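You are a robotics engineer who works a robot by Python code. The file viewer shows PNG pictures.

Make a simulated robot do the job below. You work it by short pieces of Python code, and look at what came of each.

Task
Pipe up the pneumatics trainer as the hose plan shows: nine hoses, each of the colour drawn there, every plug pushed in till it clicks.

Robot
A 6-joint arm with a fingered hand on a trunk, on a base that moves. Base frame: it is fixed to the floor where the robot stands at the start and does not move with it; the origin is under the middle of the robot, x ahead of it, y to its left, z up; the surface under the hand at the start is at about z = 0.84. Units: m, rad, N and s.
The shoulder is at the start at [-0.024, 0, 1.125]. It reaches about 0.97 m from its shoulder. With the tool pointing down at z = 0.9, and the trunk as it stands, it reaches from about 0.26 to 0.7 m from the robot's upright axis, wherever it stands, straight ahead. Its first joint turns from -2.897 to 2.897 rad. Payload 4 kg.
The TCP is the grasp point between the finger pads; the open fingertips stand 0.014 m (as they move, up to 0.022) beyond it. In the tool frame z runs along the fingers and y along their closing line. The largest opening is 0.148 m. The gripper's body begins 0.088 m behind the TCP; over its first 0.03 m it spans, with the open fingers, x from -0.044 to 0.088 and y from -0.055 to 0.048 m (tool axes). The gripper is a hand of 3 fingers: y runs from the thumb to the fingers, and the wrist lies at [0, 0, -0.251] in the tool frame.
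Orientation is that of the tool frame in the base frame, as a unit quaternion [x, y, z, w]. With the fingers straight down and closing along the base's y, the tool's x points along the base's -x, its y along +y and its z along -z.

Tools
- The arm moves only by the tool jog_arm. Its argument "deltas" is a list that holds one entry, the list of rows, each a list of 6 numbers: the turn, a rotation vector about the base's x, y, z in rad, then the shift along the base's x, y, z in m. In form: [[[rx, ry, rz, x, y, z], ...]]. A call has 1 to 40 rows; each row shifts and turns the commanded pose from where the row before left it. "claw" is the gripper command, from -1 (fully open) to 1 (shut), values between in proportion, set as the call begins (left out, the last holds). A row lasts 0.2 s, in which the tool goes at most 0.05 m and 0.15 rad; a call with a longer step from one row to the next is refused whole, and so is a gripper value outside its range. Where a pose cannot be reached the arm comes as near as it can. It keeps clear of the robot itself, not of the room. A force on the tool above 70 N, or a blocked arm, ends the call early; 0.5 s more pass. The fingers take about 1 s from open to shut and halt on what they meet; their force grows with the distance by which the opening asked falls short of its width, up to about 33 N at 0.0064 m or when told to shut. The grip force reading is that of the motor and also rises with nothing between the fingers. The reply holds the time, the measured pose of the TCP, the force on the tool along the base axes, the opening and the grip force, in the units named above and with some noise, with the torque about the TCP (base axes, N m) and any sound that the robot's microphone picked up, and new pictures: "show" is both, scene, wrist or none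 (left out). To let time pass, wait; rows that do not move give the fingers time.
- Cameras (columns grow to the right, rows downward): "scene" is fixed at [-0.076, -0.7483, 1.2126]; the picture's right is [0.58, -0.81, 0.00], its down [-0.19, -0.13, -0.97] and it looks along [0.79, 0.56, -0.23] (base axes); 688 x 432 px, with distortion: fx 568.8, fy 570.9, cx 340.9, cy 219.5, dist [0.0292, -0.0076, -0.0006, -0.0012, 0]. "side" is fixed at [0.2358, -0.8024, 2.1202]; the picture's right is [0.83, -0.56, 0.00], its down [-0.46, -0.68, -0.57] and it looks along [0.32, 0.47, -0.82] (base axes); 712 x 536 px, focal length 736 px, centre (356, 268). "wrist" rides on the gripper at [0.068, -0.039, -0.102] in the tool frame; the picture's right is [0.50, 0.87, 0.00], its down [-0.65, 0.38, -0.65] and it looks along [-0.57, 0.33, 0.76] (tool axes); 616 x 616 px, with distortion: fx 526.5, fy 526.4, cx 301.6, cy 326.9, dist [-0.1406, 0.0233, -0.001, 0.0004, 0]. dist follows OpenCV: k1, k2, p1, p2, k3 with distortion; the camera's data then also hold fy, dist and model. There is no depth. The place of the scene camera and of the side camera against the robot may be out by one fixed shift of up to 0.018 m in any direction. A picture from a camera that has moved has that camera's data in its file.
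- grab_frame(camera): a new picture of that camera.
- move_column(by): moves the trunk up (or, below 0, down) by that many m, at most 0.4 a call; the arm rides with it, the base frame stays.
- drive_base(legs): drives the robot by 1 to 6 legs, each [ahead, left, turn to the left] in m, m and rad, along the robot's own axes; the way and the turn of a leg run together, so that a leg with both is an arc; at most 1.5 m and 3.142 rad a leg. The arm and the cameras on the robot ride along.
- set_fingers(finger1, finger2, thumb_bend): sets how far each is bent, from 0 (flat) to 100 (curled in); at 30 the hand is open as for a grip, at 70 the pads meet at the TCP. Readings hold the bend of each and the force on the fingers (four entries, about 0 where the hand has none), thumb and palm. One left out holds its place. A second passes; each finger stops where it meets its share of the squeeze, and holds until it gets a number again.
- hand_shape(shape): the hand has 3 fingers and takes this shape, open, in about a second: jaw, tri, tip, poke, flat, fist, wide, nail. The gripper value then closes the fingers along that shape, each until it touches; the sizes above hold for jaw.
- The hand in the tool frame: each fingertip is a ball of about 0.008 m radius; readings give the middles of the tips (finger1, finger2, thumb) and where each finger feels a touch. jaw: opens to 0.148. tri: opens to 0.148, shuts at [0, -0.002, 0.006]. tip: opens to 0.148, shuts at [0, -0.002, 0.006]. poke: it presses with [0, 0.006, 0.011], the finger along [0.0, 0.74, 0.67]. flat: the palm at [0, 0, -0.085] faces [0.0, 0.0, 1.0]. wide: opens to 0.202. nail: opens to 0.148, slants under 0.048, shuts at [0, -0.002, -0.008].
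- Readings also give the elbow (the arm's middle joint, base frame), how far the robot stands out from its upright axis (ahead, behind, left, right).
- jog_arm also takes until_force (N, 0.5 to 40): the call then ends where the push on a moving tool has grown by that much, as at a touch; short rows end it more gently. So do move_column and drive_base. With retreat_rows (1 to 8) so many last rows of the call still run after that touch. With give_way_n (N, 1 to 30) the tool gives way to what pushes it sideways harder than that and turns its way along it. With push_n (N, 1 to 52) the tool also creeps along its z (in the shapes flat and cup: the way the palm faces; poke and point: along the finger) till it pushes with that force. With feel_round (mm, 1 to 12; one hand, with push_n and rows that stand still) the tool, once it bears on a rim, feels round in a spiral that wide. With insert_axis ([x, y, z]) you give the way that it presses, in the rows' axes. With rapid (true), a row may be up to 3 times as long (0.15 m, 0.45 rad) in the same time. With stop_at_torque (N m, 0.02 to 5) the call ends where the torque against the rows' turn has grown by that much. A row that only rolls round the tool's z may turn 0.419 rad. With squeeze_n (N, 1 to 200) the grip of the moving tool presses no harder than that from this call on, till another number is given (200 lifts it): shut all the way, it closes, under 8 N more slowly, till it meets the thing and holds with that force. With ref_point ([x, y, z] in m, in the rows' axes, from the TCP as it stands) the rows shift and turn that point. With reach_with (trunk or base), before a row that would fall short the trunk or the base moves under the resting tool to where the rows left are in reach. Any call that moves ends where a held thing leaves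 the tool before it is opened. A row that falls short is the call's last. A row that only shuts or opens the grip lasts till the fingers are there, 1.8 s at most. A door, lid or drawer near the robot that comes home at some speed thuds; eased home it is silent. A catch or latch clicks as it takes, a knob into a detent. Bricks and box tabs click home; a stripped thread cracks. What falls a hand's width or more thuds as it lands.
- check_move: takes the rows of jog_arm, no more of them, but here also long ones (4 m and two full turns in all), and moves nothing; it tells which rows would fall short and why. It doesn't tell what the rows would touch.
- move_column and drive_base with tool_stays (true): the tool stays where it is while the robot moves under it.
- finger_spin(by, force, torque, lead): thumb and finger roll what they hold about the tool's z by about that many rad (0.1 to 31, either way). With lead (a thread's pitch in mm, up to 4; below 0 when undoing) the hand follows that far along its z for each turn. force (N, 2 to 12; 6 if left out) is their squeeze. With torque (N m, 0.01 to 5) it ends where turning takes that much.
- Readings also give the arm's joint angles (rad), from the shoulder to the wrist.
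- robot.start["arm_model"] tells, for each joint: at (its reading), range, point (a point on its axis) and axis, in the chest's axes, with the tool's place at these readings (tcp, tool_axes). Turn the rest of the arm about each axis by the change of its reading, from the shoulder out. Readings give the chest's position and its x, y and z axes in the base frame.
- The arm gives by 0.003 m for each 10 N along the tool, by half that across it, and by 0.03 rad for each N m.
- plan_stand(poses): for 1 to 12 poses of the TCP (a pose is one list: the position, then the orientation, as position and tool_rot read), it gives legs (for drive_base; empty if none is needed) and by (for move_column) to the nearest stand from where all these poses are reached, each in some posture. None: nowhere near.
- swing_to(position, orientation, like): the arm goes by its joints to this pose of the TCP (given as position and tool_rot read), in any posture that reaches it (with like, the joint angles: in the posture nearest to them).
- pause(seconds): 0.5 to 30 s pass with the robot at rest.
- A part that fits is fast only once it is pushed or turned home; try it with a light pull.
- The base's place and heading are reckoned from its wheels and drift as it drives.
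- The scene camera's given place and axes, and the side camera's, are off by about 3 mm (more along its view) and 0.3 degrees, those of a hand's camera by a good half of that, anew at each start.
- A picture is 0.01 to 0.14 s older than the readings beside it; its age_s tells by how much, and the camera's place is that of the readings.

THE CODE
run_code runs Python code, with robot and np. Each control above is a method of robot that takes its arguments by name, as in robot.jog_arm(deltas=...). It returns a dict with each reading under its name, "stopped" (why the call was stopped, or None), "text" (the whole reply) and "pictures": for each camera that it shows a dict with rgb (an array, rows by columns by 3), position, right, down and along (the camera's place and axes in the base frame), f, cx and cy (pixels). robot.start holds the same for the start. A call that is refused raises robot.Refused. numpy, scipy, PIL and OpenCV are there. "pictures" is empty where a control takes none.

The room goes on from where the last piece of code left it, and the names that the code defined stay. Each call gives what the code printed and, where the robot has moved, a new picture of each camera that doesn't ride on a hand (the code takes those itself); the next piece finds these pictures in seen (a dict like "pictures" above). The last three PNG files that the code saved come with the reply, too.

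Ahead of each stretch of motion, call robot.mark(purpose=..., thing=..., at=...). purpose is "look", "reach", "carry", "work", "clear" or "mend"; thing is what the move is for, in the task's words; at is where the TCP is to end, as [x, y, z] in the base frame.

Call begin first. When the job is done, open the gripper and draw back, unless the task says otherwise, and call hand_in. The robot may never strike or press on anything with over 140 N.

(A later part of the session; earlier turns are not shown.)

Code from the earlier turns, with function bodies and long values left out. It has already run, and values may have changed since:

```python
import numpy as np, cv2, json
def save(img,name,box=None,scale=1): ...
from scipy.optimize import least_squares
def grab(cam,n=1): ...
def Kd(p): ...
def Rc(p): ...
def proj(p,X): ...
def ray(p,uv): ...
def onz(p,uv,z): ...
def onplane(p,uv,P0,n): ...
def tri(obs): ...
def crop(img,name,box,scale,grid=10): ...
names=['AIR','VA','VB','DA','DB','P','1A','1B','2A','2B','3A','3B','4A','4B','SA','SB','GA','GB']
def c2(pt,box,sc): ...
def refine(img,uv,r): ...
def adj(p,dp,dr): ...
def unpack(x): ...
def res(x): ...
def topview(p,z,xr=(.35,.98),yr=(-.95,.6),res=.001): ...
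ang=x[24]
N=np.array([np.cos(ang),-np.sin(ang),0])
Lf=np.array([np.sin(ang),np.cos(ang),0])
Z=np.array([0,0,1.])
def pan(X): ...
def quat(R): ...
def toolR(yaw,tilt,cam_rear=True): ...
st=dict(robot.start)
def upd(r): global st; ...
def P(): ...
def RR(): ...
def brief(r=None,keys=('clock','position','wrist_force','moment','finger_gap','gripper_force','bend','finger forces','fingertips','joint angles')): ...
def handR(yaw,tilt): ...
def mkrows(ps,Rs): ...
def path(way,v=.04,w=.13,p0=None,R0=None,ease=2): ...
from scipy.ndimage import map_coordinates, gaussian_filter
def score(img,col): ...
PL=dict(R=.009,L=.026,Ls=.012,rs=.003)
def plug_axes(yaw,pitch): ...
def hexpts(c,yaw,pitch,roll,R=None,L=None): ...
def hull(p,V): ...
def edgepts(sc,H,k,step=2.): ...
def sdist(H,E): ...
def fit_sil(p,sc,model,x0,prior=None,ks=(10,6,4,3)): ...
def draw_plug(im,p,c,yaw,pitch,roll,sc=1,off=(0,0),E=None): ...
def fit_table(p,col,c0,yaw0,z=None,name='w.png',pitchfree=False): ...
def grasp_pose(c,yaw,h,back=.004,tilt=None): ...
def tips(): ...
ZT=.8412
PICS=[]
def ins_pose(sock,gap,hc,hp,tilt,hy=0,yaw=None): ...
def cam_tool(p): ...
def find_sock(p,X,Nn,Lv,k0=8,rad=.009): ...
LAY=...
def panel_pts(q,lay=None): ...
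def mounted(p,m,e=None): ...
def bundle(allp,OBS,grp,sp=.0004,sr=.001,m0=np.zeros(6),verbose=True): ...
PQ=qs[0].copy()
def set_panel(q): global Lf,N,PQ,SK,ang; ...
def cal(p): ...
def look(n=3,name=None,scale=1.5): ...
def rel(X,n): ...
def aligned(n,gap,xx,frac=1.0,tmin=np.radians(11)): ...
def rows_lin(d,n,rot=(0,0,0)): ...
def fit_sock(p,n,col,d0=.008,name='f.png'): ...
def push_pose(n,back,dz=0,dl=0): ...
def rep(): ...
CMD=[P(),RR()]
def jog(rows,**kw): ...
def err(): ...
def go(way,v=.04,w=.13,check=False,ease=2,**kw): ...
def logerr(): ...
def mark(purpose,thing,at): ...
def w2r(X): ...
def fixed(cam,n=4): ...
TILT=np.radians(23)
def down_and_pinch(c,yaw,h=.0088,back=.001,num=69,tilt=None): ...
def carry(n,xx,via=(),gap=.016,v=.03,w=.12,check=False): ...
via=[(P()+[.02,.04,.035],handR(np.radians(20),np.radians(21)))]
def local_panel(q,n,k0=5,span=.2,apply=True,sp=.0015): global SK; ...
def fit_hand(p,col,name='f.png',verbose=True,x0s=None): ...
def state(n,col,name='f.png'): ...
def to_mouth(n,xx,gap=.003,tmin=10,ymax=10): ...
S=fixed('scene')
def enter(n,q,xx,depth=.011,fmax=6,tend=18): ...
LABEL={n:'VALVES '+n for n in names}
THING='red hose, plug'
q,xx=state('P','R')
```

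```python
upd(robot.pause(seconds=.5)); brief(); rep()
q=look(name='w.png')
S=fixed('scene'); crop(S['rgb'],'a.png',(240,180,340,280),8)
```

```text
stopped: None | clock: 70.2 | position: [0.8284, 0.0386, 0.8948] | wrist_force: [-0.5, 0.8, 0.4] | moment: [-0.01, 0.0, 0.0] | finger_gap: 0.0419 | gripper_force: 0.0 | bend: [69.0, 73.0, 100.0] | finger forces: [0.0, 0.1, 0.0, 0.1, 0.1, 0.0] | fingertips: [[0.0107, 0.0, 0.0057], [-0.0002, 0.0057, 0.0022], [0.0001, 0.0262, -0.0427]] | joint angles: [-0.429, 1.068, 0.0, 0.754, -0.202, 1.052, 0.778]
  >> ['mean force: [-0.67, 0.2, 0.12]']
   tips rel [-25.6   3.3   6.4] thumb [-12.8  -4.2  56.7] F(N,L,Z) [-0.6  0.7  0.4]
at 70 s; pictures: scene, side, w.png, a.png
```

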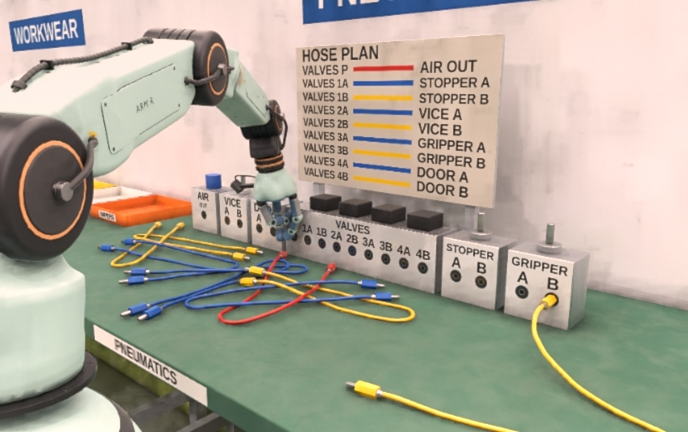

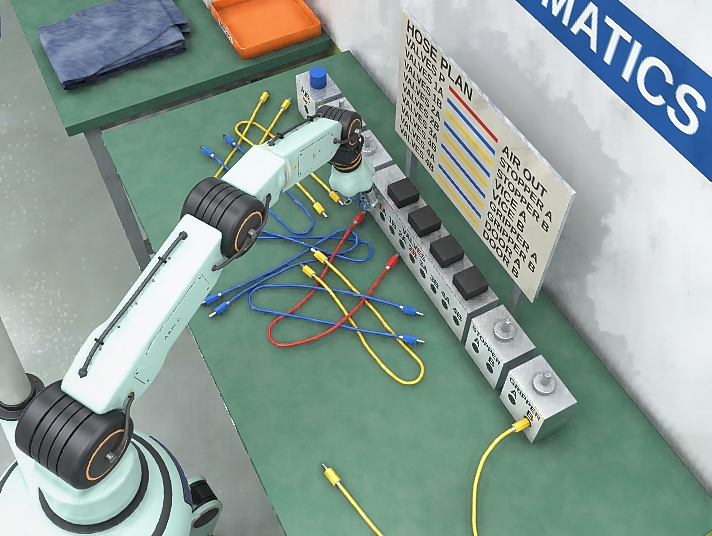

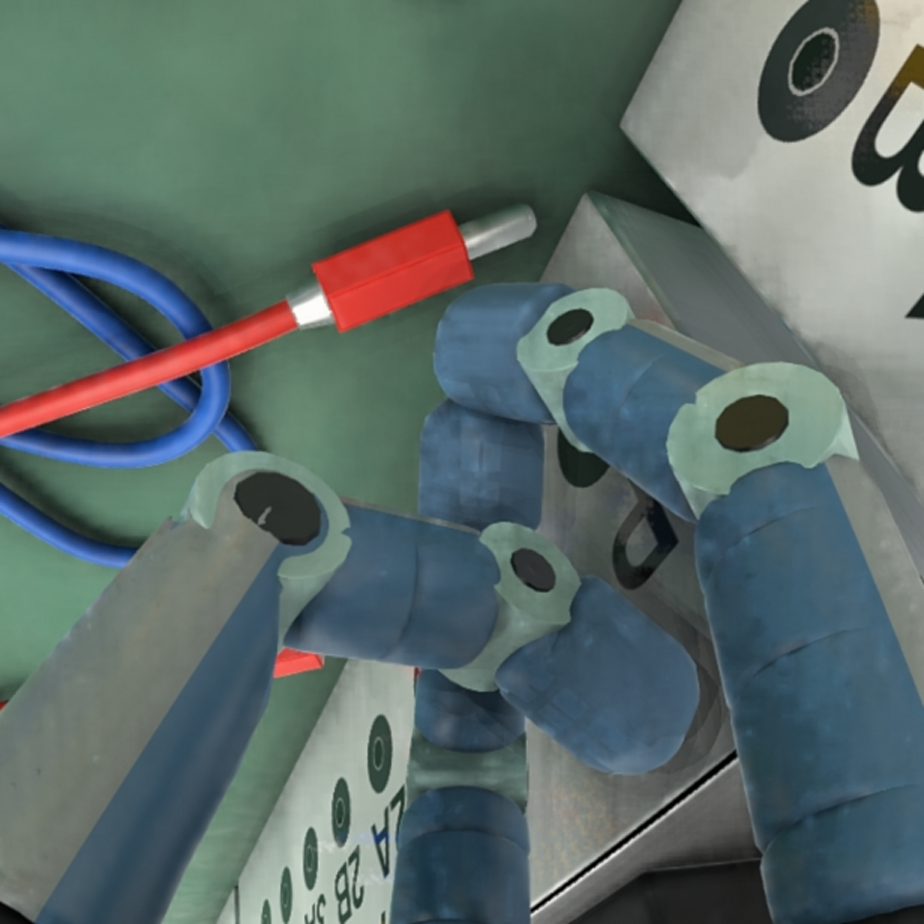

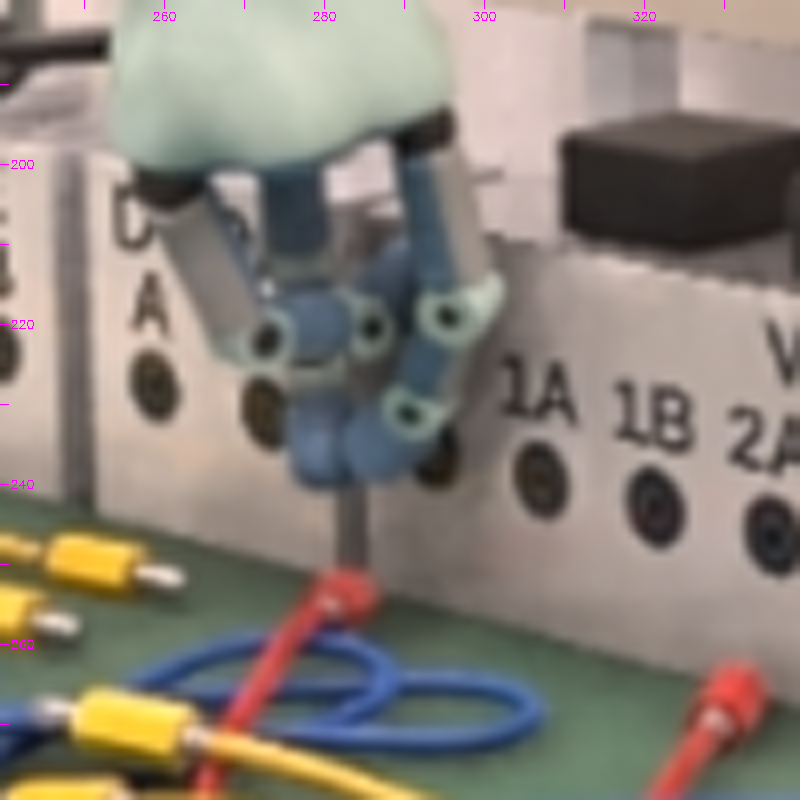

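```python
def plug_edges(V,camp):
    """visible edges of the hexagonal prism: list of (i,j,is_silhouette)"""
    c=V.mean(0); a=V[:6].mean(0)-V[6:].mean(0)
    vis=[((V[i]+V[(i+1)%6])/2-V[:6].mean(0))@(camp-V[i])>0 for i in range(6)]
    vf=a@(camp-V[0])>0; vr=-a@(camp-V[6])>0; E=[]
    for i in range(6):
        if vis[i] or vis[i-1]: E.append((i,i+6,vis[i]!=vis[i-1]))
        if vis[i] or vf: E.append((i,(i+1)%6,vis[i]!=vf))
        if vis[i] or vr: E.append((i+6,(i+1)%6+6,vis[i]!=vr))
    return E
def edge_obs(img,sc,uv,E,k):
    out=[]; cen=uv.mean(0); d=np.arange(-k-3,k+3.01,.25)
    for i,j,sil in E:
        A,B=uv[i],uv[j]; l=np.linalg.norm(B-A)
        if l<7: continue
        t=(B-A)/l; n=np.array([t[1],-t[0]])
        if n@((A+B)/2-cen)<0: n=-n
        for s in np.arange(3,l-2.5,2.):
            q=A+t*s; xs=q[0]+n[0]*d; ys=q[1]+n[1]*d
            pr=np.mean([[map_coordinates(img[...,ch],[ys+t[1]*o,xs+t[0]*o],order=1,mode='nearest') for ch in range(3)] for o in (-1,0,1)],0)
            ps=map_coordinates(sc,[ys,xs],order=1,mode='nearest')
            g=np.linalg.norm(pr[:,8:]-pr[:,:-8],axis=0); dd=d[4:-4]; w=np.exp(-.5*(dd/(1.2*k))**2)*(np.abs(dd)<=k)
            idx=np.arange(len(dd))+4; inn=ps[np.clip(idx-12,0,len(d)-1)]; outn=ps[np.clip(idx+12,0,len(d)-1)]
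            okm=(inn>.5)&((outn<.45) if sil else (outn>.5))
            m=np.argmax(g*w*okm)
            if not okm[m] or g[m]<(25 if sil else 7) or m<4 or m>len(g)-5 or g[m]<g[m-1] or g[m]<g[m+1]: continue
            lo,hi=m-4,m+5; ww=np.clip(g[lo:hi]-.75*g[m],0,None); e=dd[lo:hi]@ww/ww.sum()
            out.append((i,j,q[0]+n[0]*e,q[1]+n[1]*e,1 if sil else .6,1 if sil else 0))
    return np.array(out)
def refine_plug(p,col,mdl,x0,prior,ks=(3,2,1.5),bias=0.):
    img=p['rgb'].astype(np.float32); sc=score(p['rgb'],col); xx=np.array(x0,float)
    def resid(y,O):
        uv=proj(p,mdl(y)); A=uv[O[:,0].astype(int)]; B=uv[O[:,1].astype(int)]; t=B-A; t/=np.linalg.norm(t,axis=1,keepdims=True)
        n=np.c_[t[:,1],-t[:,0]]; n*=np.sign((((A+B)/2-uv.mean(0))*n).sum(1))[:,None]
        return (((O[:,2:4]-A)*n).sum(1)-bias*O[:,5])*O[:,4]
    for k in ks:
        V=mdl(xx); O=edge_obs(img,sc,proj(p,V),plug_edges(V,p['position']),k)
        if len(O)<10: return xx,O,9,None
        o=least_squares(lambda y: np.r_[resid(y,O),prior(y)],xx,loss='cauchy',f_scale=.4,x_scale='jac'); xx=o.x
    r=resid(xx,O); sd=np.sqrt(np.diag(np.linalg.pinv(o.jac.T@o.jac)))*.4
    return xx,O,np.median(np.abs(r)),sd
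def show_fit(p,V,O,name,sc=4,tip=None):
    uv=proj(p,V); u=uv.mean(0); x0,y0=int(np.clip(u[0]-100,0,416)),int(np.clip(u[1]-70,0,476))
    im=crop(p['rgb'],None,(x0,y0,x0+200,y0+140),sc,0); f=lambda u: tuple(np.round((np.array(u)-(x0,y0)+.5)*sc-.5).astype(int))
    for i,j,s in plug_edges(V,p['position']): cv2.line(im,f(uv[i]),f(uv[j]),(255,0,255),1,cv2.LINE_AA)
    for o in O: cv2.circle(im,f(o[2:4]),1,(0,255,255),-1)
    a=V[:6].mean(0)-V[6:].mean(0); a/=np.linalg.norm(a); cv2.circle(im,f(proj(p,V.mean(0)+a*.03)[0]),3,(255,255,255),1)
    if name: save(im,name)
    return im
for i,p_ in enumerate(PICS): print(i,p_['st']['position'],end='; ')
print()
ims=[]
def test_table(i,col,c0,yaw0):
    q=cal(PICS[i]); 
    f=fit_sil(q,score(q['rgb'],col),lambda y: hexpts(np.r_[y[:2],ZT+.007],y[2],0,y[3]),[c0[0],c0[1],yaw0,0],prior=lambda y:[y[3]/.15])[0]
    m1=lambda y: hexpts(np.r_[y[:2],ZT+.007],y[2],0,y[3],y[4],y[5])
    a,O,md,sd=refine_plug(q,col,m1,np.r_[f,.008,.028],lambda y:[]); print(i,'on table: R,L',a[4:]*1000,'yaw,roll',np.degrees(a[2:4]).round(1),md.round(2),len(O))
    m2=lambda y: hexpts(y[:3],y[3],y[4],y[5],.008,.028)
    b,O,md,sd=refine_plug(q,col,m2,np.r_[a[:2],ZT+.007,a[2],0,a[3]],lambda y:[]); print('    free: dpos',((b[:3]-np.r_[a[:2],ZT+.007])*1000).round(1),'dyaw,pitch,roll',np.degrees([b[3]-a[2],b[4],b[5]]).round(1),md.round(2),(sd*[1e3,1e3,1e3,57,57,57]).round(1))
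    ims.append(show_fit(q,m2(b),O,None,3))
test_table(0,'Y',[.5045,-.386],1.77); test_table(2,'Y',[.5075,-.3885],1.70); test_table(3,'Y',[.5065,-.389],1.70); test_table(4,'Y',[.506,-.389],1.70)
ri=[i for i,p_ in enumerate(PICS) if abs(p_['st']['position'][1]+.1138)<2e-4][0]; test_table(ri,'R',[.7315,-.1079],.5)
save(np.vstack([np.hstack(ims[:2]),np.hstack(ims[3:5])]),'f.png')
```

```text
0 [0.5057, -0.396, 0.8806]; 1 [0.5074, -0.3974, 0.8807]; 2 [0.5074, -0.3975, 0.8807]; 3 [0.5073, -0.4027, 0.8544]; 4 [0.508, -0.4015, 0.8573]; 5 [0.5078, -0.4027, 0.8803]; 6 [0.5078, -0.4027, 0.8801]; 7 [0.7198, -0.5283, 0.8983]; 8 [0.7507, -0.5245, 0.8991]; 9 [0.7655, -0.5279, 0.8962]; 10 [0.7749, -0.5287, 0.8989]; 11 [0.7635, -0.5294, 0.9013]; 12 [0.7624, -0.5301, 0.8831]; 13 [0.7741, -0.5292, 0.8829]; 14 [0.7539, -0.5236, 0.888]; 15 [0.7557, -0.5243, 0.892]; 16 [0.7486, -0.5265, 0.8898]; 17 [0.7521, -0.5268, 0.888]; 18 [0.759, -0.5273, 0.8895]; 19 [0.7519, -0.5273, 0.8901]; 20 [0.7241, -0.1138, 0.8932]; 21 [0.7224, -0.1132, 0.8701]; 22 [0.8066, 0.0428, 0.8963]; 23 [0.8066, 0.0428, 0.8963]; 24 [0.8188, 0.0393, 0.8929]; 25 [0.8272, 0.0378, 0.8945]; 26 [0.8284, 0.0386, 0.8948]; 
0 on table: R,L [ 7.9708 28.1243] yaw,roll [101.6  -0.2] 0.06 114
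    free: dpos [ 0.2  0.5 -0.5] dyaw,pitch,roll [ 0.4  0.6 -0.6] 0.06 [0.1 0.2 0.2 0.2 0.3 0.7]
2 on table: R,L [ 7.9774 27.9717] yaw,roll [97.3  0. ] 0.06 122
    free: dpos [ 0.2  0.3 -0.4] dyaw,pitch,roll [0.3 0.6 0.2] 0.06 [0.1 0.2 0.2 0.2 0.3 0.5]
3 on table: R,L [ 7.9521 28.9347] yaw,roll [97.8  2.6] 0.08 95
    free: dpos [-0.2 -0.1  0.2] dyaw,pitch,roll [1.6 1.9 2.4] 0.07 [0.2 0.3 0.3 0.2 0.3 0.4]
4 on table: R,L [ 7.954  27.8069] yaw,roll [97.6 -0.9] 0.06 77
    free: dpos [ 0.3  0.4 -0.5] dyaw,pitch,roll [-0.1 -0.1 -1.1] 0.06 [0.2 0.3 0.2 0.2 0.2 0.4]
20 on table: R,L [ 7.9243 28.0323] yaw,roll [29.  -0.2] 0.06 111
    free: dpos [ 1.1 -0.1 -1.4] dyaw,pitch,roll [ 0.6  1.4 -0.2] 0.06 [0.3 0.  0.3 0.2 0.4 0.2]
at 70 s; pictures: f.png
```

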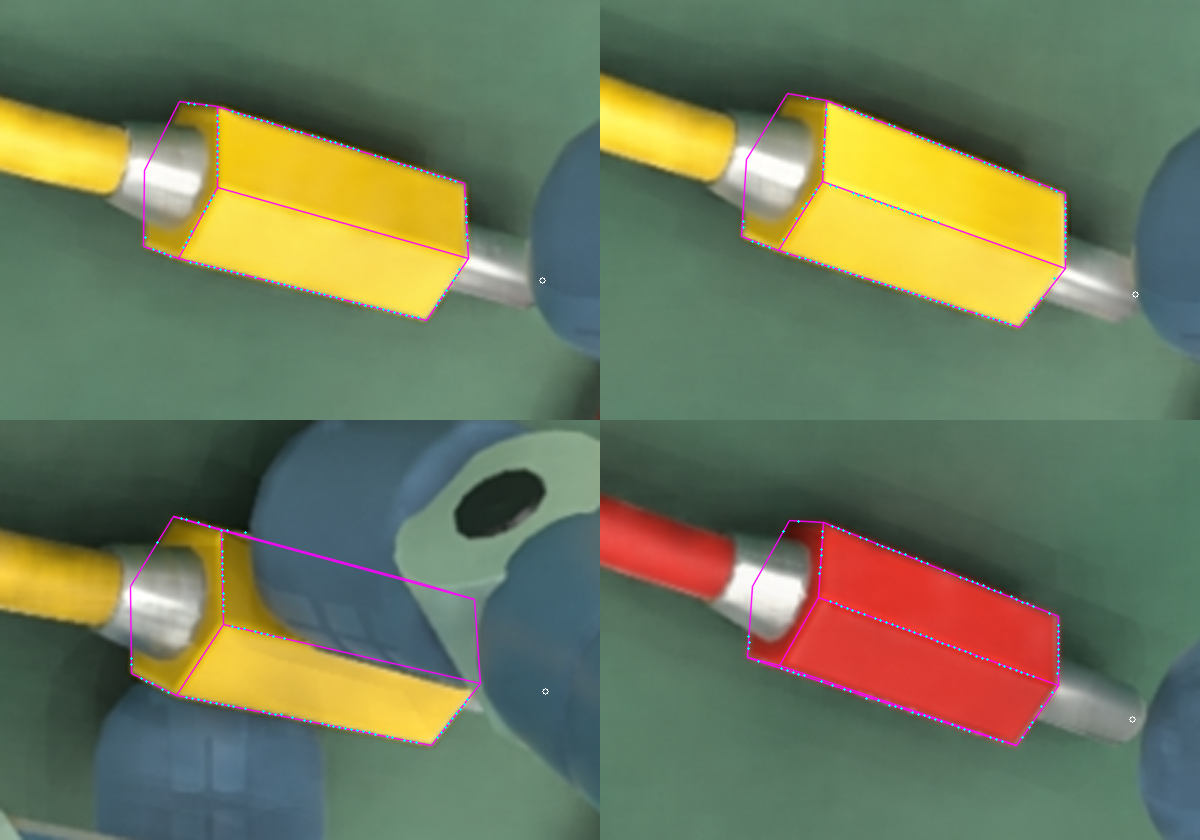

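```python
BIAS={'Y':-.08,'R':-.22,'B':-.15}
PL.update(R=.008,L=.028)
def fit_hand2(q,col,name='f.png',verbose=True,x0=None,sx=.002):
    xx=fit_hand(q,col,name=None,verbose=False) if x0 is None else x0
    ft=np.array(q['st']['fingertips']); mid=(ft[0]+ft[1])/2
    mdl=lambda y: q['T']+hexpts(y[:3],np.pi/2+y[3],y[4],y[5])@q['Rt'].T
    y,O,md,sd=refine_plug(q,col,mdl,xx,lambda y:[(y[0]-mid[0])/sx*.4],bias=BIAS[col])
    if verbose: print('in hand: centre',y[:3],'rel tips',((y[:3]-mid)*1000).round(1),'yaw,pitch,roll',np.degrees(y[3:]).round(1),'fit',round(md,2),len(O),'sd',None if sd is None else (sd*[1e3,1e3,1e3,57,57,57]).round(1))
    fit_hand2.im=show_fit(q,mdl(y),O,name,3 if name is None else 4); return y
ims=[]
for i,n,col in ((8,'GB','Y'),(9,'GB','Y'),(21,'P','R'),(24,'P','R')):
    q=cal(PICS[i]); local_panel(q,n); y=fit_hand2(q,col,None); ims.append(fit_hand2.im); a=plug_axes(np.pi/2+y[3],y[4])[0]; aw=q['Rt']@a
    print(i,'tip rel',n,(rel(q['T']+q['Rt']@(y[:3]+.03*a),n)*1000).round(1),'dir',np.degrees(np.arcsin([aw@Lf,aw[2]])).round(1))
save(np.vstack([np.hstack(ims[:2]),np.hstack(ims[2:])]),'f.png')
for i in (11,14,19):
    q=cal(PICS[i]); local_panel(q,'GB'); y,cc=fit_sock(q,'GB','Y',.013,name=None)
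    m2=lambda y: hexpts(y[:3],y[3],y[4],y[5])
    b,O,md,sd=refine_plug(q,'Y',m2,np.r_[cc,-ang+y[1],y[2],y[3]],lambda y:[],bias=BIAS['Y']); a=plug_axes(b[3],b[4])[0]
    print(i,'tip rel',(rel(b[:3]+.03*a,'GB')*1000).round(1),'dir',np.degrees([b[3]+ang,b[4]]).round(1),md)
```

```text
seen ['GA'] panel shift (N,L,Z) [0.8 1.  0.1] res 0.1
in hand: centre [-0.0002  0.0073  0.0149] rel tips [-0.2  5.   7.1] yaw,pitch,roll [-6.7  9.6 -1.1] fit 0.07 46 sd [0.2 0.1 0.3 0.3 0.4 0.7]
8 tip rel GB [-6.8  1.9  1.7] dir [0.4 1.8]
   seen ['GA'] panel shift (N,L,Z) [0.6 0.7 0.1] res 0.1
in hand: centre [-0.0002  0.0053  0.0142] rel tips [-0.1  4.5  7.2] yaw,pitch,roll [-7.5  7.  -0.8] fit 0.09 44 sd [0.2 0.1 0.3 0.3 0.5 1. ]
9 tip rel GB [5.  0.5 0.5] dir [1.3 4.6]
   no sockets seen
in hand: centre [0.0002 0.0018 0.0115] rel tips [-0.4 -2.5  4.2] yaw,pitch,roll [-0.9 18.1 -0.5] fit 0.09 63 sd [0.2 0.1 0.3 0.2 0.3 0.4]
21 tip rel P [ -91.9 -142.9  -22.7] dir [35.9  4.8]
   seen ['DB', '2B'] panel shift (N,L,Z) [-0.3  0.5  1.3] res 0.3
in hand: centre [0.0016 0.0012 0.0101] rel tips [-0.1 -3.2  3. ] yaw,pitch,roll [-16.4  -0.1  -0.3] fit 0.04 43 sd [0.2 0.3 0.5 1.  1.7 0.8]
24 tip rel P [-6.4  4.3  2. ] dir [6.7 9.7]
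   seen ['GA'] panel shift (N,L,Z) [1.2 0.4 0.2] res 0.1
GB stem depth mm 10.9 left,up,roll deg [ 2.   4.  -2.6] off [-0.2  0.1] fit 0.17 0.66
11 tip rel [9.9 0.3 0.7] dir [1.2 2.6] 0.07477409522520823
   seen ['GA'] panel shift (N,L,Z) [0.8 0.5 0.2] res 0.1
GB stem depth mm 10.5 left,up,roll deg [ 0.4  1.7 -7. ] off [-0.  -0.2] fit 0.29 0.77
14 tip rel [10.3  0.1 -0.1] dir [0.4 1.6] 0.09857282846234179
   seen ['GA'] panel shift (N,L,Z) [ 0.1 -0.   0. ] res 0.0
GB stem depth mm 17.6 left,up,roll deg [ 2.3  6.8 -3.4] off [-1.   0.2] fit 0.28 0.56
19 tip rel [18. -1. -0.] dir [1.2 3.2] 0.07637288138531982
at 70 s; pictures: f.png
```

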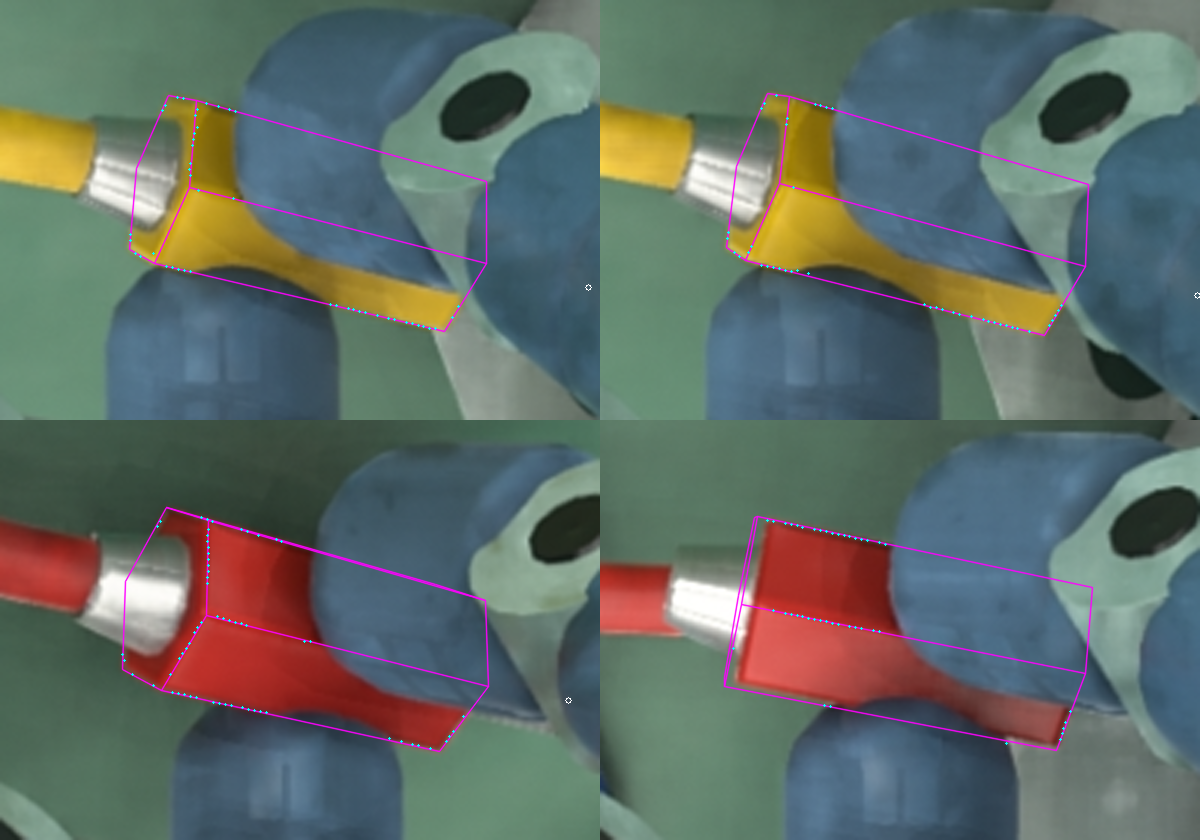

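```python
def score(img,col):
    f=img.astype(np.float32); R,G,B=f[...,0],f[...,1],f[...,2]; S_=R+G+B+30
    if col=='Y': s=(np.minimum(R,G*1.3)-B)/S_*3.0-np.clip(G-R,0,None)/S_*6; lo,hi=.0,.7
    elif col=='R': s=(R-np.maximum(G,B))/S_*3.0; lo,hi=-.1,.5
    else: s=(B-.5*R-.5*G)/S_*3.0; lo,hi=.3,.95
    return np.clip((s-lo)/(hi-lo),0,1)
def fit_hand2(q,col,name='f.png',verbose=True,x0=None,sx=.0008):
    xx=fit_hand(q,col,name=None,verbose=False) if x0 is None else x0
    ft=np.array(q['st']['fingertips']); mid=(ft[0]+ft[1])/2
    mdl=lambda y: q['T']+hexpts(y[:3],np.pi/2+y[3],y[4],y[5])@q['Rt'].T
    y,O,md,sd=refine_plug(q,col,mdl,xx,lambda y:[(y[0]-mid[0]+.0002)/sx*.4],bias=BIAS[col])
    if verbose: print('in hand: centre',y[:3],'rel tips',((y[:3]-mid)*1000).round(1),'yaw,pitch,roll',np.degrees(y[3:]).round(1),'fit',round(md,2),len(O),'sd',None if sd is None else (sd*[1e3,1e3,1e3,57,57,57]).round(1))
    fit_hand2.im=show_fit(q,mdl(y),O,name,3 if name is None else 4); return y
ims=[]
for i,n,col in ((8,'GB','Y'),(9,'GB','Y'),(22,'P','R'),(24,'P','R')):
    q=cal(PICS[i]); local_panel(q,n); y=fit_hand2(q,col,None); ims.append(fit_hand2.im); a=plug_axes(np.pi/2+y[3],y[4])[0]; aw=q['Rt']@a
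    print(i,'tip rel',n,(rel(q['T']+q['Rt']@(y[:3]+.03*a),n)*1000).round(1),'dir',np.degrees(np.arcsin([aw@Lf,aw[2]])).round(1))
save(np.vstack([np.hstack(ims[:2]),np.hstack(ims[2:])]),'f.png')
# finger joints from the black dots on finger1 and the thumb
q=cal(PICS[0]); tc=dict(q); tc['position']=q['Rt'].T@(q['position']-q['T'])
for k in ('right','down','along'): tc[k]=q['Rt'].T@q[k]
e1=np.array([.866,.5,0]); t1=np.array([.5,-.866,0])
for nm,pts in {'b59':[(710,295),(900,400)],'b61':[(683,307),(872,407)],'b66':[(622,331),(803,424)],'pinch':[(568,339),(733,439)]}.items():
    X=onplane(tc,np.array(pts)/1.5,t1*.0095,t1); print(nm,np.c_[X@e1,X[:,2]].round(4).tolist())
X=onplane(tc,np.array([(530,565),(278,508)])/1.5,[.0095,0,0],np.array([1.,0,0])); print('thumb',X)
q=cal(PICS[-1]); c,yaw=fit_table(q,'R',onz(q,[(262,181)],ZT+.007)[0],np.radians(35),name='g.png')
m2=lambda y: hexpts(y[:3],y[3],y[4],y[5])
b,O,md,sd=refine_plug(q,'R',m2,np.r_[c,yaw,0,0],lambda y:[],bias=BIAS['R']); print(b[:3],np.degrees(b[3:]),md,len(O),rel(b[:3],'P'))
```

```text
seen ['GA'] panel shift (N,L,Z) [0.8 1.  0.1] res 0.1
in hand: centre [-0.0001  0.0073  0.0148] rel tips [-0.1  4.9  7. ] yaw,pitch,roll [-6.9  9.3 -0.9] fit 0.1 48 sd [0.2 0.1 0.3 0.3 0.4 0.8]
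8 tip rel GB [-6.9  2.1  1.9] dir [0.6 2.1]
   seen ['GA'] panel shift (N,L,Z) [0.6 0.7 0.1] res 0.1
in hand: centre [-0.0033  0.0083  0.02  ] rel tips [-3.2  7.4 13. ] yaw,pitch,roll [-16.2  -5.2 -15.8] fit 0.09 40 sd [0.6 0.4 1.  1.  1.3 0.6]
9 tip rel GB [7.1 1.6 1.5] dir [10.3 16.3]
   seen ['DB', '2A', '2B'] panel shift (N,L,Z) [-1.2  0.1  0.4] res 0.7
in hand: centre [0.0004 0.0026 0.013 ] rel tips [-0.6 -2.2  5.9] yaw,pitch,roll [-17.7  -4.6   1.5] fit 0.05 63 sd [0.2 0.2 0.3 1.2 1.7 0.3]
22 tip rel P [-19.   12.4  10.1] dir [17.9 21.7]
   seen ['DB', '2B'] panel shift (N,L,Z) [-0.3  0.5  1.3] res 0.3
in hand: centre [0.0002 0.0027 0.0133] rel tips [-1.6 -1.7  6.2] yaw,pitch,roll [-17.4  -2.    1.2] fit 0.06 73 sd [0.1 0.2 0.3 0.6 0.9 0.3]
24 tip rel P [-5.   3.1  0.1] dir [ 7.8 11.6]
b59 [[0.0439, -0.0139], [0.0544, -0.0441]]
b61 [[0.0403, -0.0137], [0.0519, -0.0435]]
b66 [[0.0322, -0.0128], [0.0458, -0.042]]
pinch [[0.0251, -0.0087], [0.0392, -0.0401]]
thumb [[ 0.0095  0.0071 -0.0349]
 [ 0.0095 -0.0244 -0.0418]]
plug [0.8281 0.0401 0.8482] yaw 34.3 roll -12.3 fit 0.19 0.74
[0.8265 0.0417 0.8512] [28.9821 -8.6878  4.3405] 0.06418650163964777 96 [-0.0333  0.0012 -0.035 ]
at 70 s; pictures: f.png, g.png
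```

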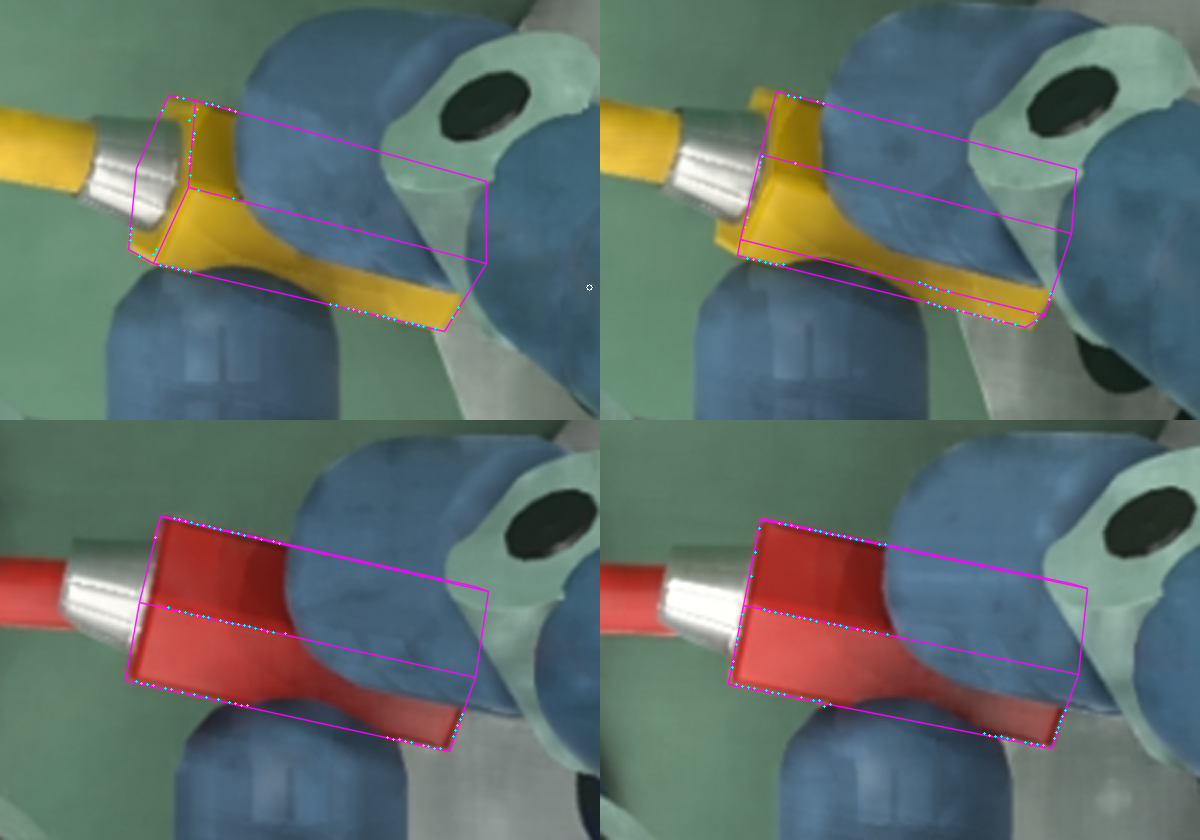

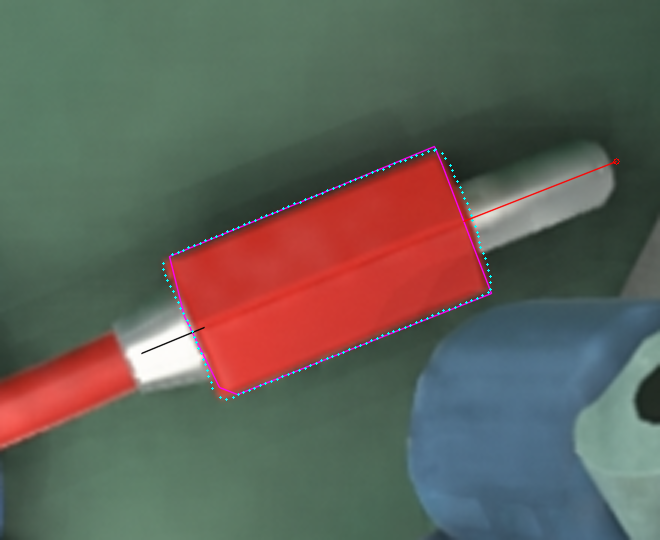

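```python
def hand_spheres(b):
    bs=[59,61,63,66,69]; tr=np.interp(b,bs,[.0283,.0246,.0210,.0155,.012]); dr=np.interp(b,bs,[.0439,.0403,.037,.0322,.0251]); pr=np.interp(b,bs,[.0544,.0519,.0495,.0458,.0392])
    out=[]
    for sx in (1,-1):
        e=np.array([.866*sx,.5,0]); J=[e*tr+[0,0,.006],e*dr+[0,0,-.013],e*pr+[0,0,-.043],e*.039+[0,0,-.097]]; rr=[.0088,.0105,.0118,.012]
        for k in range(3):
            for t in np.linspace(0,1,4): out.append(np.r_[J[k]*(1-t)+J[k+1]*t,rr[k]*(1-t)+rr[k+1]*t])
    J=[np.array(v) for v in ([0,.028,-.039],[0,.009,-.03],[0,-.022,-.036],[0,-.039,-.097])]
    for k in range(3):
        for t in np.linspace(0,1,4): out.append(np.r_[J[k]*(1-t)+J[k+1]*t,.009 if k==0 else .011])
    out+=[[0,0,-.115,.05],[0,0,-.17,.038],[0,0,-.251,.06],[.072,-.041,-.108,.021]]
    return np.array(out)
BOXES=[(0,.07,-.364,.028,.952),(.012,.058,-.33,0,.972),(.097,.105,-.42,.09,1.29)]+[(0,.07,c_-.052,c_+.052,.952) for c_ in (.332,.212,.092,-.428,-.548)]+[(.017,.053,c_-.018,c_+.018,1.0) for c_ in (.332,.212,.092,-.428,-.548)]
def room(p,R,b=61):
    H=hand_spheres(b); X=p+H[:,:3]@R.T; d=X-PQ[:3]; U=np.c_[d@N,d@Lf,X[:,2]]; best=(1,0)
    for n0,n1,l0,l1,top in BOXES:
        dd=np.linalg.norm(np.maximum(np.maximum([n0,l0,0]-U,U-[n1,l1,top]),0),axis=1)-H[:,3]
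        if dd.min()<best[0]: best=(dd.min(),int(dd.argmin()))
    return round(best[0]*1000,1),best[1]
for i,bb in ((10,68),(25,68)):
    qq=cal(PICS[i]); print('known touch',room(qq['T'],qq['Rt'],bb))
cR=b[:3].copy()
for yw in (29,22,15):
    for tl in (23,28,32):
        g,Rg=grasp_pose(cR,np.radians(yw),ZT+.009,back=.004,tilt=np.radians(tl)); print(yw,tl,room(g,Rg,61),room(g,Rg,62.5))
print('now',room(P(),RR(),69),room(P(),RR(),62))
```

```text
known touch (np.float64(1.1), 24)
known touch (np.float64(3.4), 24)
29 23 (np.float64(0.8), 19) (np.float64(2.4), 19)
29 28 (np.float64(4.3), 15) (np.float64(6.1), 19)
29 32 (np.float64(5.6), 15) (np.float64(7.7), 15)
22 23 (np.float64(5.9), 19) (np.float64(7.4), 19)
22 28 (np.float64(8.1), 15) (np.float64(10.1), 15)
22 32 (np.float64(9.5), 15) (np.float64(11.4), 15)
15 23 (np.float64(10.2), 15) (np.float64(12.0), 15)
15 28 (np.float64(12.0), 15) (np.float64(13.8), 15)
15 32 (np.float64(13.5), 15) (np.float64(15.3), 15)
now (np.float64(2.8), 24) (np.float64(-3.3), 7)
at 70 s; pictures: none, as the robot has not moved
```

```python
def fit_lying(q,col,c0,yaw0,name='f.png'):
    """6-DOF fit of a plug that lies on the bench or on hoses"""
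    m2=lambda y: hexpts(y[:3],y[3],y[4],y[5]); sc=score(q['rgb'],col); a,b,_=plug_axes(yaw0,0); res=[]
    for da,db,r0 in ((0,0,0),(0,0,.52),(.005,0,0),(-.005,0,0),(0,.005,0),(0,-.005,0),(0,.005,.52),(0,-.005,.52)):
        c_=np.array(c0)+a*da+b*db
        f=fit_sil(q,sc,m2,np.r_[c_,yaw0,0,r0],prior=lambda y:[(y[2]-ZT-.008)/.003,y[4]/.12],ks=(14,8,4,3))
        if f[3]>.3: res.append(f)
    res.sort(key=lambda f:-f[3]); best=None
    for f in res[:3]:
        for dr in (0,.35,-.35):
            r=refine_plug(q,col,m2,f[0]+[0,0,0,0,0,dr],lambda y:[(y[2]-ZT-.008)/.01],ks=(4,3,2,1.5),bias=BIAS[col])
            if r[3] is not None and (best is None or len(r[1])/(1+r[2]*3)>len(best[1])/(1+best[2]*3)): best=r
    if best is None: print('no plug found'); save(q['rgb'],name); return None
    y,O,md,sd=best; y[5]=(y[5]+np.pi/6)%(np.pi/3)-np.pi/6
    print('plug',y[:3],'height',round((y[2]-ZT)*1000,1),'yaw,pitch,roll',np.degrees(y[3:]).round(1),'fit',round(md,2),len(O))
    show_fit(q,m2(y),O,name); return y
g,Rg=grasp_pose(cR,np.radians(26),ZT+.009,back=.004,tilt=np.radians(28))
mark('mend','red hose, first plug',g); CMD[:]=[P(),RR()]
go([(P()-N*.018,handR(0,np.radians(18))),(g+Z*.035-N*.004,Rg)],v=.02); err(); logerr()
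upd(robot.set_fingers(finger1=62,finger2=62)); brief()
q=look(name='w.png'); y=fit_lying(q,'R',cR,np.radians(29))
```

```text
meas-cmd (N,L,Z) mm [-0.7  0.1  1.2] rot mrad [ -2. -10.  -2.]
stopped: None | clock: 73.1 | position: [0.8098, 0.0364, 0.888] | wrist_force: [0.0, 0.8, 0.5] | moment: [-0.01, -0.01, 0.0] | finger_gap: 0.0375 | gripper_force: 0.1 | bend: [62.0, 62.0, 100.0] | finger forces: [0.1, 0.0, 0.0, 0.0, 0.0, 0.0] | fingertips: [[0.0188, 0.0108, 0.0063], [-0.0193, 0.0114, 0.0054], [-0.0004, 0.0274, -0.0399]] | joint angles: [-0.38, 0.805, 0.0, 1.405, -0.045, 0.314, -0.042]
  >> ['mean force: [0.05, -0.09, 0.26]']
plug [0.826  0.0425 0.8479] height 6.7 yaw,pitch,roll [30.4 -7.8  2.2] fit 0.07 87
at 73 s; pictures: scene, side, w.png, f.png
```

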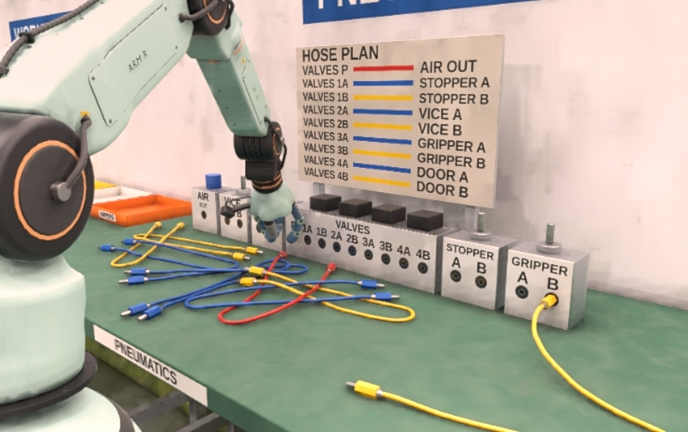

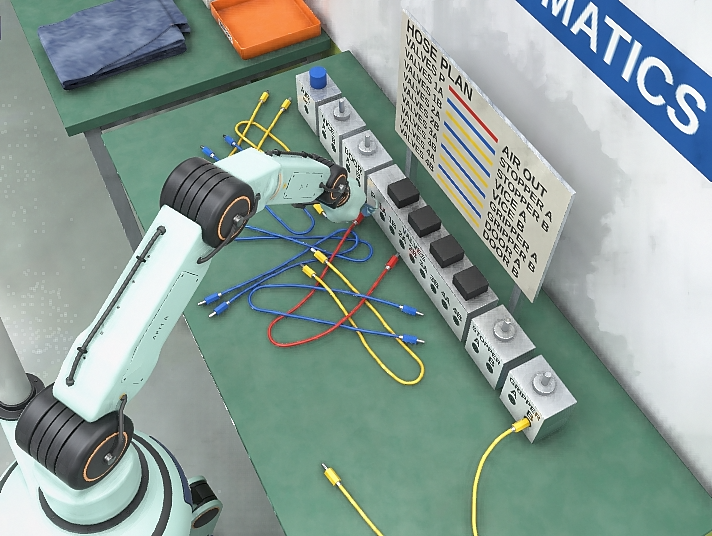

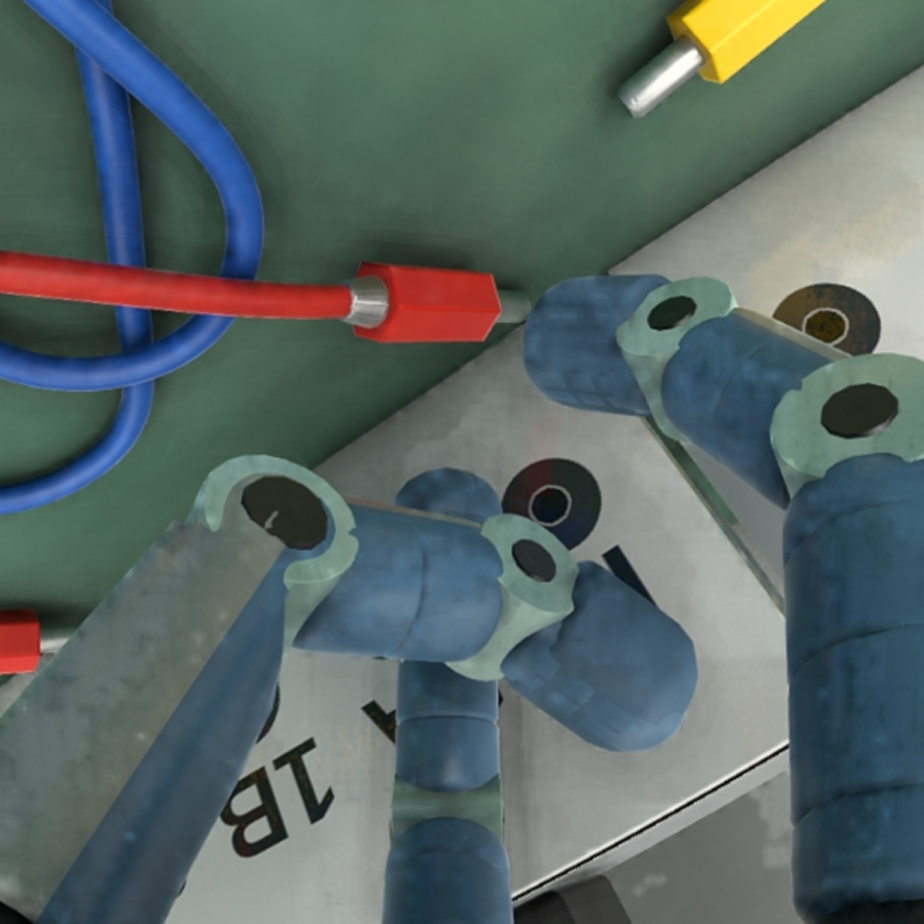

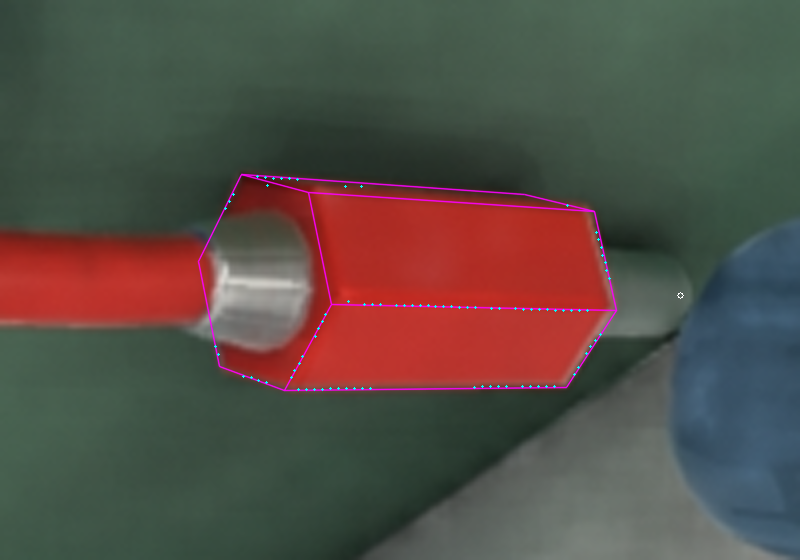

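```python
def down_and_pinch(c,yaw,h=.0085,back=.004,num=69,tilt=None):
    g,Rg=grasp_pose(c,yaw,ZT+h,back=back,tilt=tilt); print('   room',room(g,Rg,st['bend'][0]))
    off=P()-CMD[0]; off[2]=max(off[2],.0008)
    go([(g-off*[.6,.6,1],Rg)],v=.016); err(); logerr()
    t=tips()[:2]; a,b,_=plug_axes(yaw,0); print('   open tips rel plug (along,left,height)',((t-[c[0],c[1],ZT])@np.array([a,b,Z]).T*1000).round(1).tolist(),'F',st['wrist_force'])
    upd(robot.set_fingers(finger1=num,finger2=num)); brief(keys=('clock','wrist_force','bend','finger forces','fingertips'))
    t=tips()[:2]; print('   shut tips rel plug',((t-[c[0],c[1],ZT])@np.array([a,b,Z]).T*1000).round(1).tolist())
def fit_hand2(q,col,name='f.png',verbose=True,sx=.0008):
    Rt,T=q['Rt'],q['T']; ft=np.array(q['st']['fingertips']); mid=(ft[0]+ft[1])/2; sc=score(q['rgb'],col)
    mdl=lambda y: T+hexpts(y[:3],np.pi/2+y[3],y[4],y[5])@Rt.T; res=[]
    for dy in (-.003,.002,.007):
        for ya,pi_,r0 in ((0,.4,0),(-.2,.1,0),(.2,.1,0),(.2,.5,0),(-.1,.25,.5)):
            res.append(fit_sil(q,sc,mdl,np.r_[mid+[0,dy,.005],ya,pi_,r0],prior=lambda y:[(y[0]-mid[0])/.0004,y[3]/.3,(y[4]-.25)/.5],ks=(8,5,3,2)))
    res.sort(key=lambda f:-f[3]); seen_=[]; best=None
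    for f in res:
        y0=f[0].copy(); y0[5]=(y0[5]+np.pi/6)%(np.pi/3)-np.pi/6
        if any(np.abs((y0-s_)/[.001,.001,.001,.04,.04,.1]).max()<1 for s_ in seen_): continue
        seen_.append(y0)
        r=refine_plug(q,col,mdl,y0,lambda y:[(y[0]-mid[0]+.0002)/sx*.4],ks=(4,3,2,1.5),bias=BIAS[col])
        if r[3] is not None:
            s_=len(r[1])/(1+r[2]*3)-3*((r[0][0]-mid[0])/.001)**2
            if best is None or s_>best[0]: best=(s_,r)
        if len(seen_)>=6: break
    if best is None: print('no plug in hand'); save(q['rgb'],name or 'f.png'); return None
    y,O,md,sd=best[1]; y[5]=(y[5]+np.pi/6)%(np.pi/3)-np.pi/6
    if verbose: print('in hand: centre',y[:3],'rel tips',((y[:3]-mid)*1000).round(1),'yaw,pitch,roll',np.degrees(y[3:]).round(1),'fit',round(md,2),len(O),'sd',(sd*[1e3,1e3,1e3,57,57,57]).round(1))
    fit_hand2.im=show_fit(q,mdl(y),O,name,3 if name is None else 4); return y
def state(n,col,name='f.png'):
    q=look(4); local_panel(q,n); xx=fit_hand2(q,col,name=name)
    if xx is None: return q,None
    a=plug_axes(np.pi/2+xx[3],xx[4])[0]; aw=q['Rt']@a; t=rel(q['T']+q['Rt']@(xx[:3]+.03*a),n); al=np.array([aw@N,aw@Lf,aw[2]])
    print('tip rel',n,(t*1000).round(1),'meets face at',((t-al*t[0]/al[0])*1000).round(1)[1:],'dir left,up deg',np.degrees(np.arcsin(al[1:])).round(1),'room',room(q['T'],q['Rt'],69))
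    return q,xx
down_and_pinch(np.r_[.8265,.0418,ZT+.009],np.radians(28),tilt=np.radians(28))
mark('carry','red hose, plug for VALVES P',SK['P']-N*.05)
jog([[0,0,0,0,0,z] for z in (.0015,.002,.003,.005,.006)]); brief()
q,xx=state('P','R')
```

```text
room (np.float64(6.3), 15)
   meas-cmd (N,L,Z) mm [-1.  1.  1.] rot mrad [-3. -4.  0.]
   open tips rel plug (along,left,height) [[-0.9, 19.9, 9.7], [-0.7, -18.2, 11.0]] F [-0.4, 0.5, 0.5]
stopped: None | clock: 75.6 | wrist_force: [2.0, -0.7, 7.7] | bend: [64.0, 67.0, 100.0] | finger forces: [17.0, 10.3, 0.1, 0.0, 0.1, 0.0] | fingertips: [[0.0143, 0.0059, 0.0098], [-0.0112, 0.0044, 0.0074], [-0.0002, 0.029, -0.0392]]
  >> ['mean force: [0.59, 0.38, 4.56]', 'touch: [[0.0122, 0.0038, 0.0135], [-0.0062, 0.0036, 0.0108], -]']
   shut tips rel plug [[-1.8, 13.4, 8.6], [-4.3, -12.1, 10.1]]
stopped: stopped in row 2: the held thing left the tool; the commanded pose is now the measured one | clock: 76.5 | position: [0.8161, 0.0369, 0.8568] | wrist_force: [1.2, -1.6, 2.6] | moment: [0.04, 0.02, -0.04] | finger_gap: 0.0413 | gripper_force: 10.4 | bend: [65.0, 67.0, 100.0] | finger forces: [12.2, 8.7, 0.0, 0.0, 0.0, 0.0] | fingertips: [[0.0155, 0.003, 0.0101], [-0.0099, 0.0084, 0.0074], [-0.0007, 0.0279, -0.0372]] | joint angles: [-0.367, 0.873, 0.0, 1.368, 0.058, 0.278, -0.182]
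  >> ['touch: [[0.0112, 0.0018, 0.0126], [-0.004, 0.0073, 0.0067], -]', "joints allow a turn about the tool's z of: [3.142, -2.793]", 'stopped in row 2: the held thing left the tool; the commanded pose is now the measured one']
   seen ['1B'] panel shift (N,L,Z) [-0.5 -0.6 -0.1] res 0.1
in hand: centre [0.0019 0.0048 0.0096] rel tips [-0.9 -0.9  0.8] yaw,pitch,roll [ 2.4 35.6 27.2] fit 0.19 38 sd [0.6 0.3 0.9 0.8 0.5 0.9]
tip rel P [-11.   18.1 -39. ] meets face at [ 25.1 -40.6] dir left,up deg [32.1 -7. ] room (np.float64(14.8), 19)
at 78 s; pictures: scene, side, f.png
```

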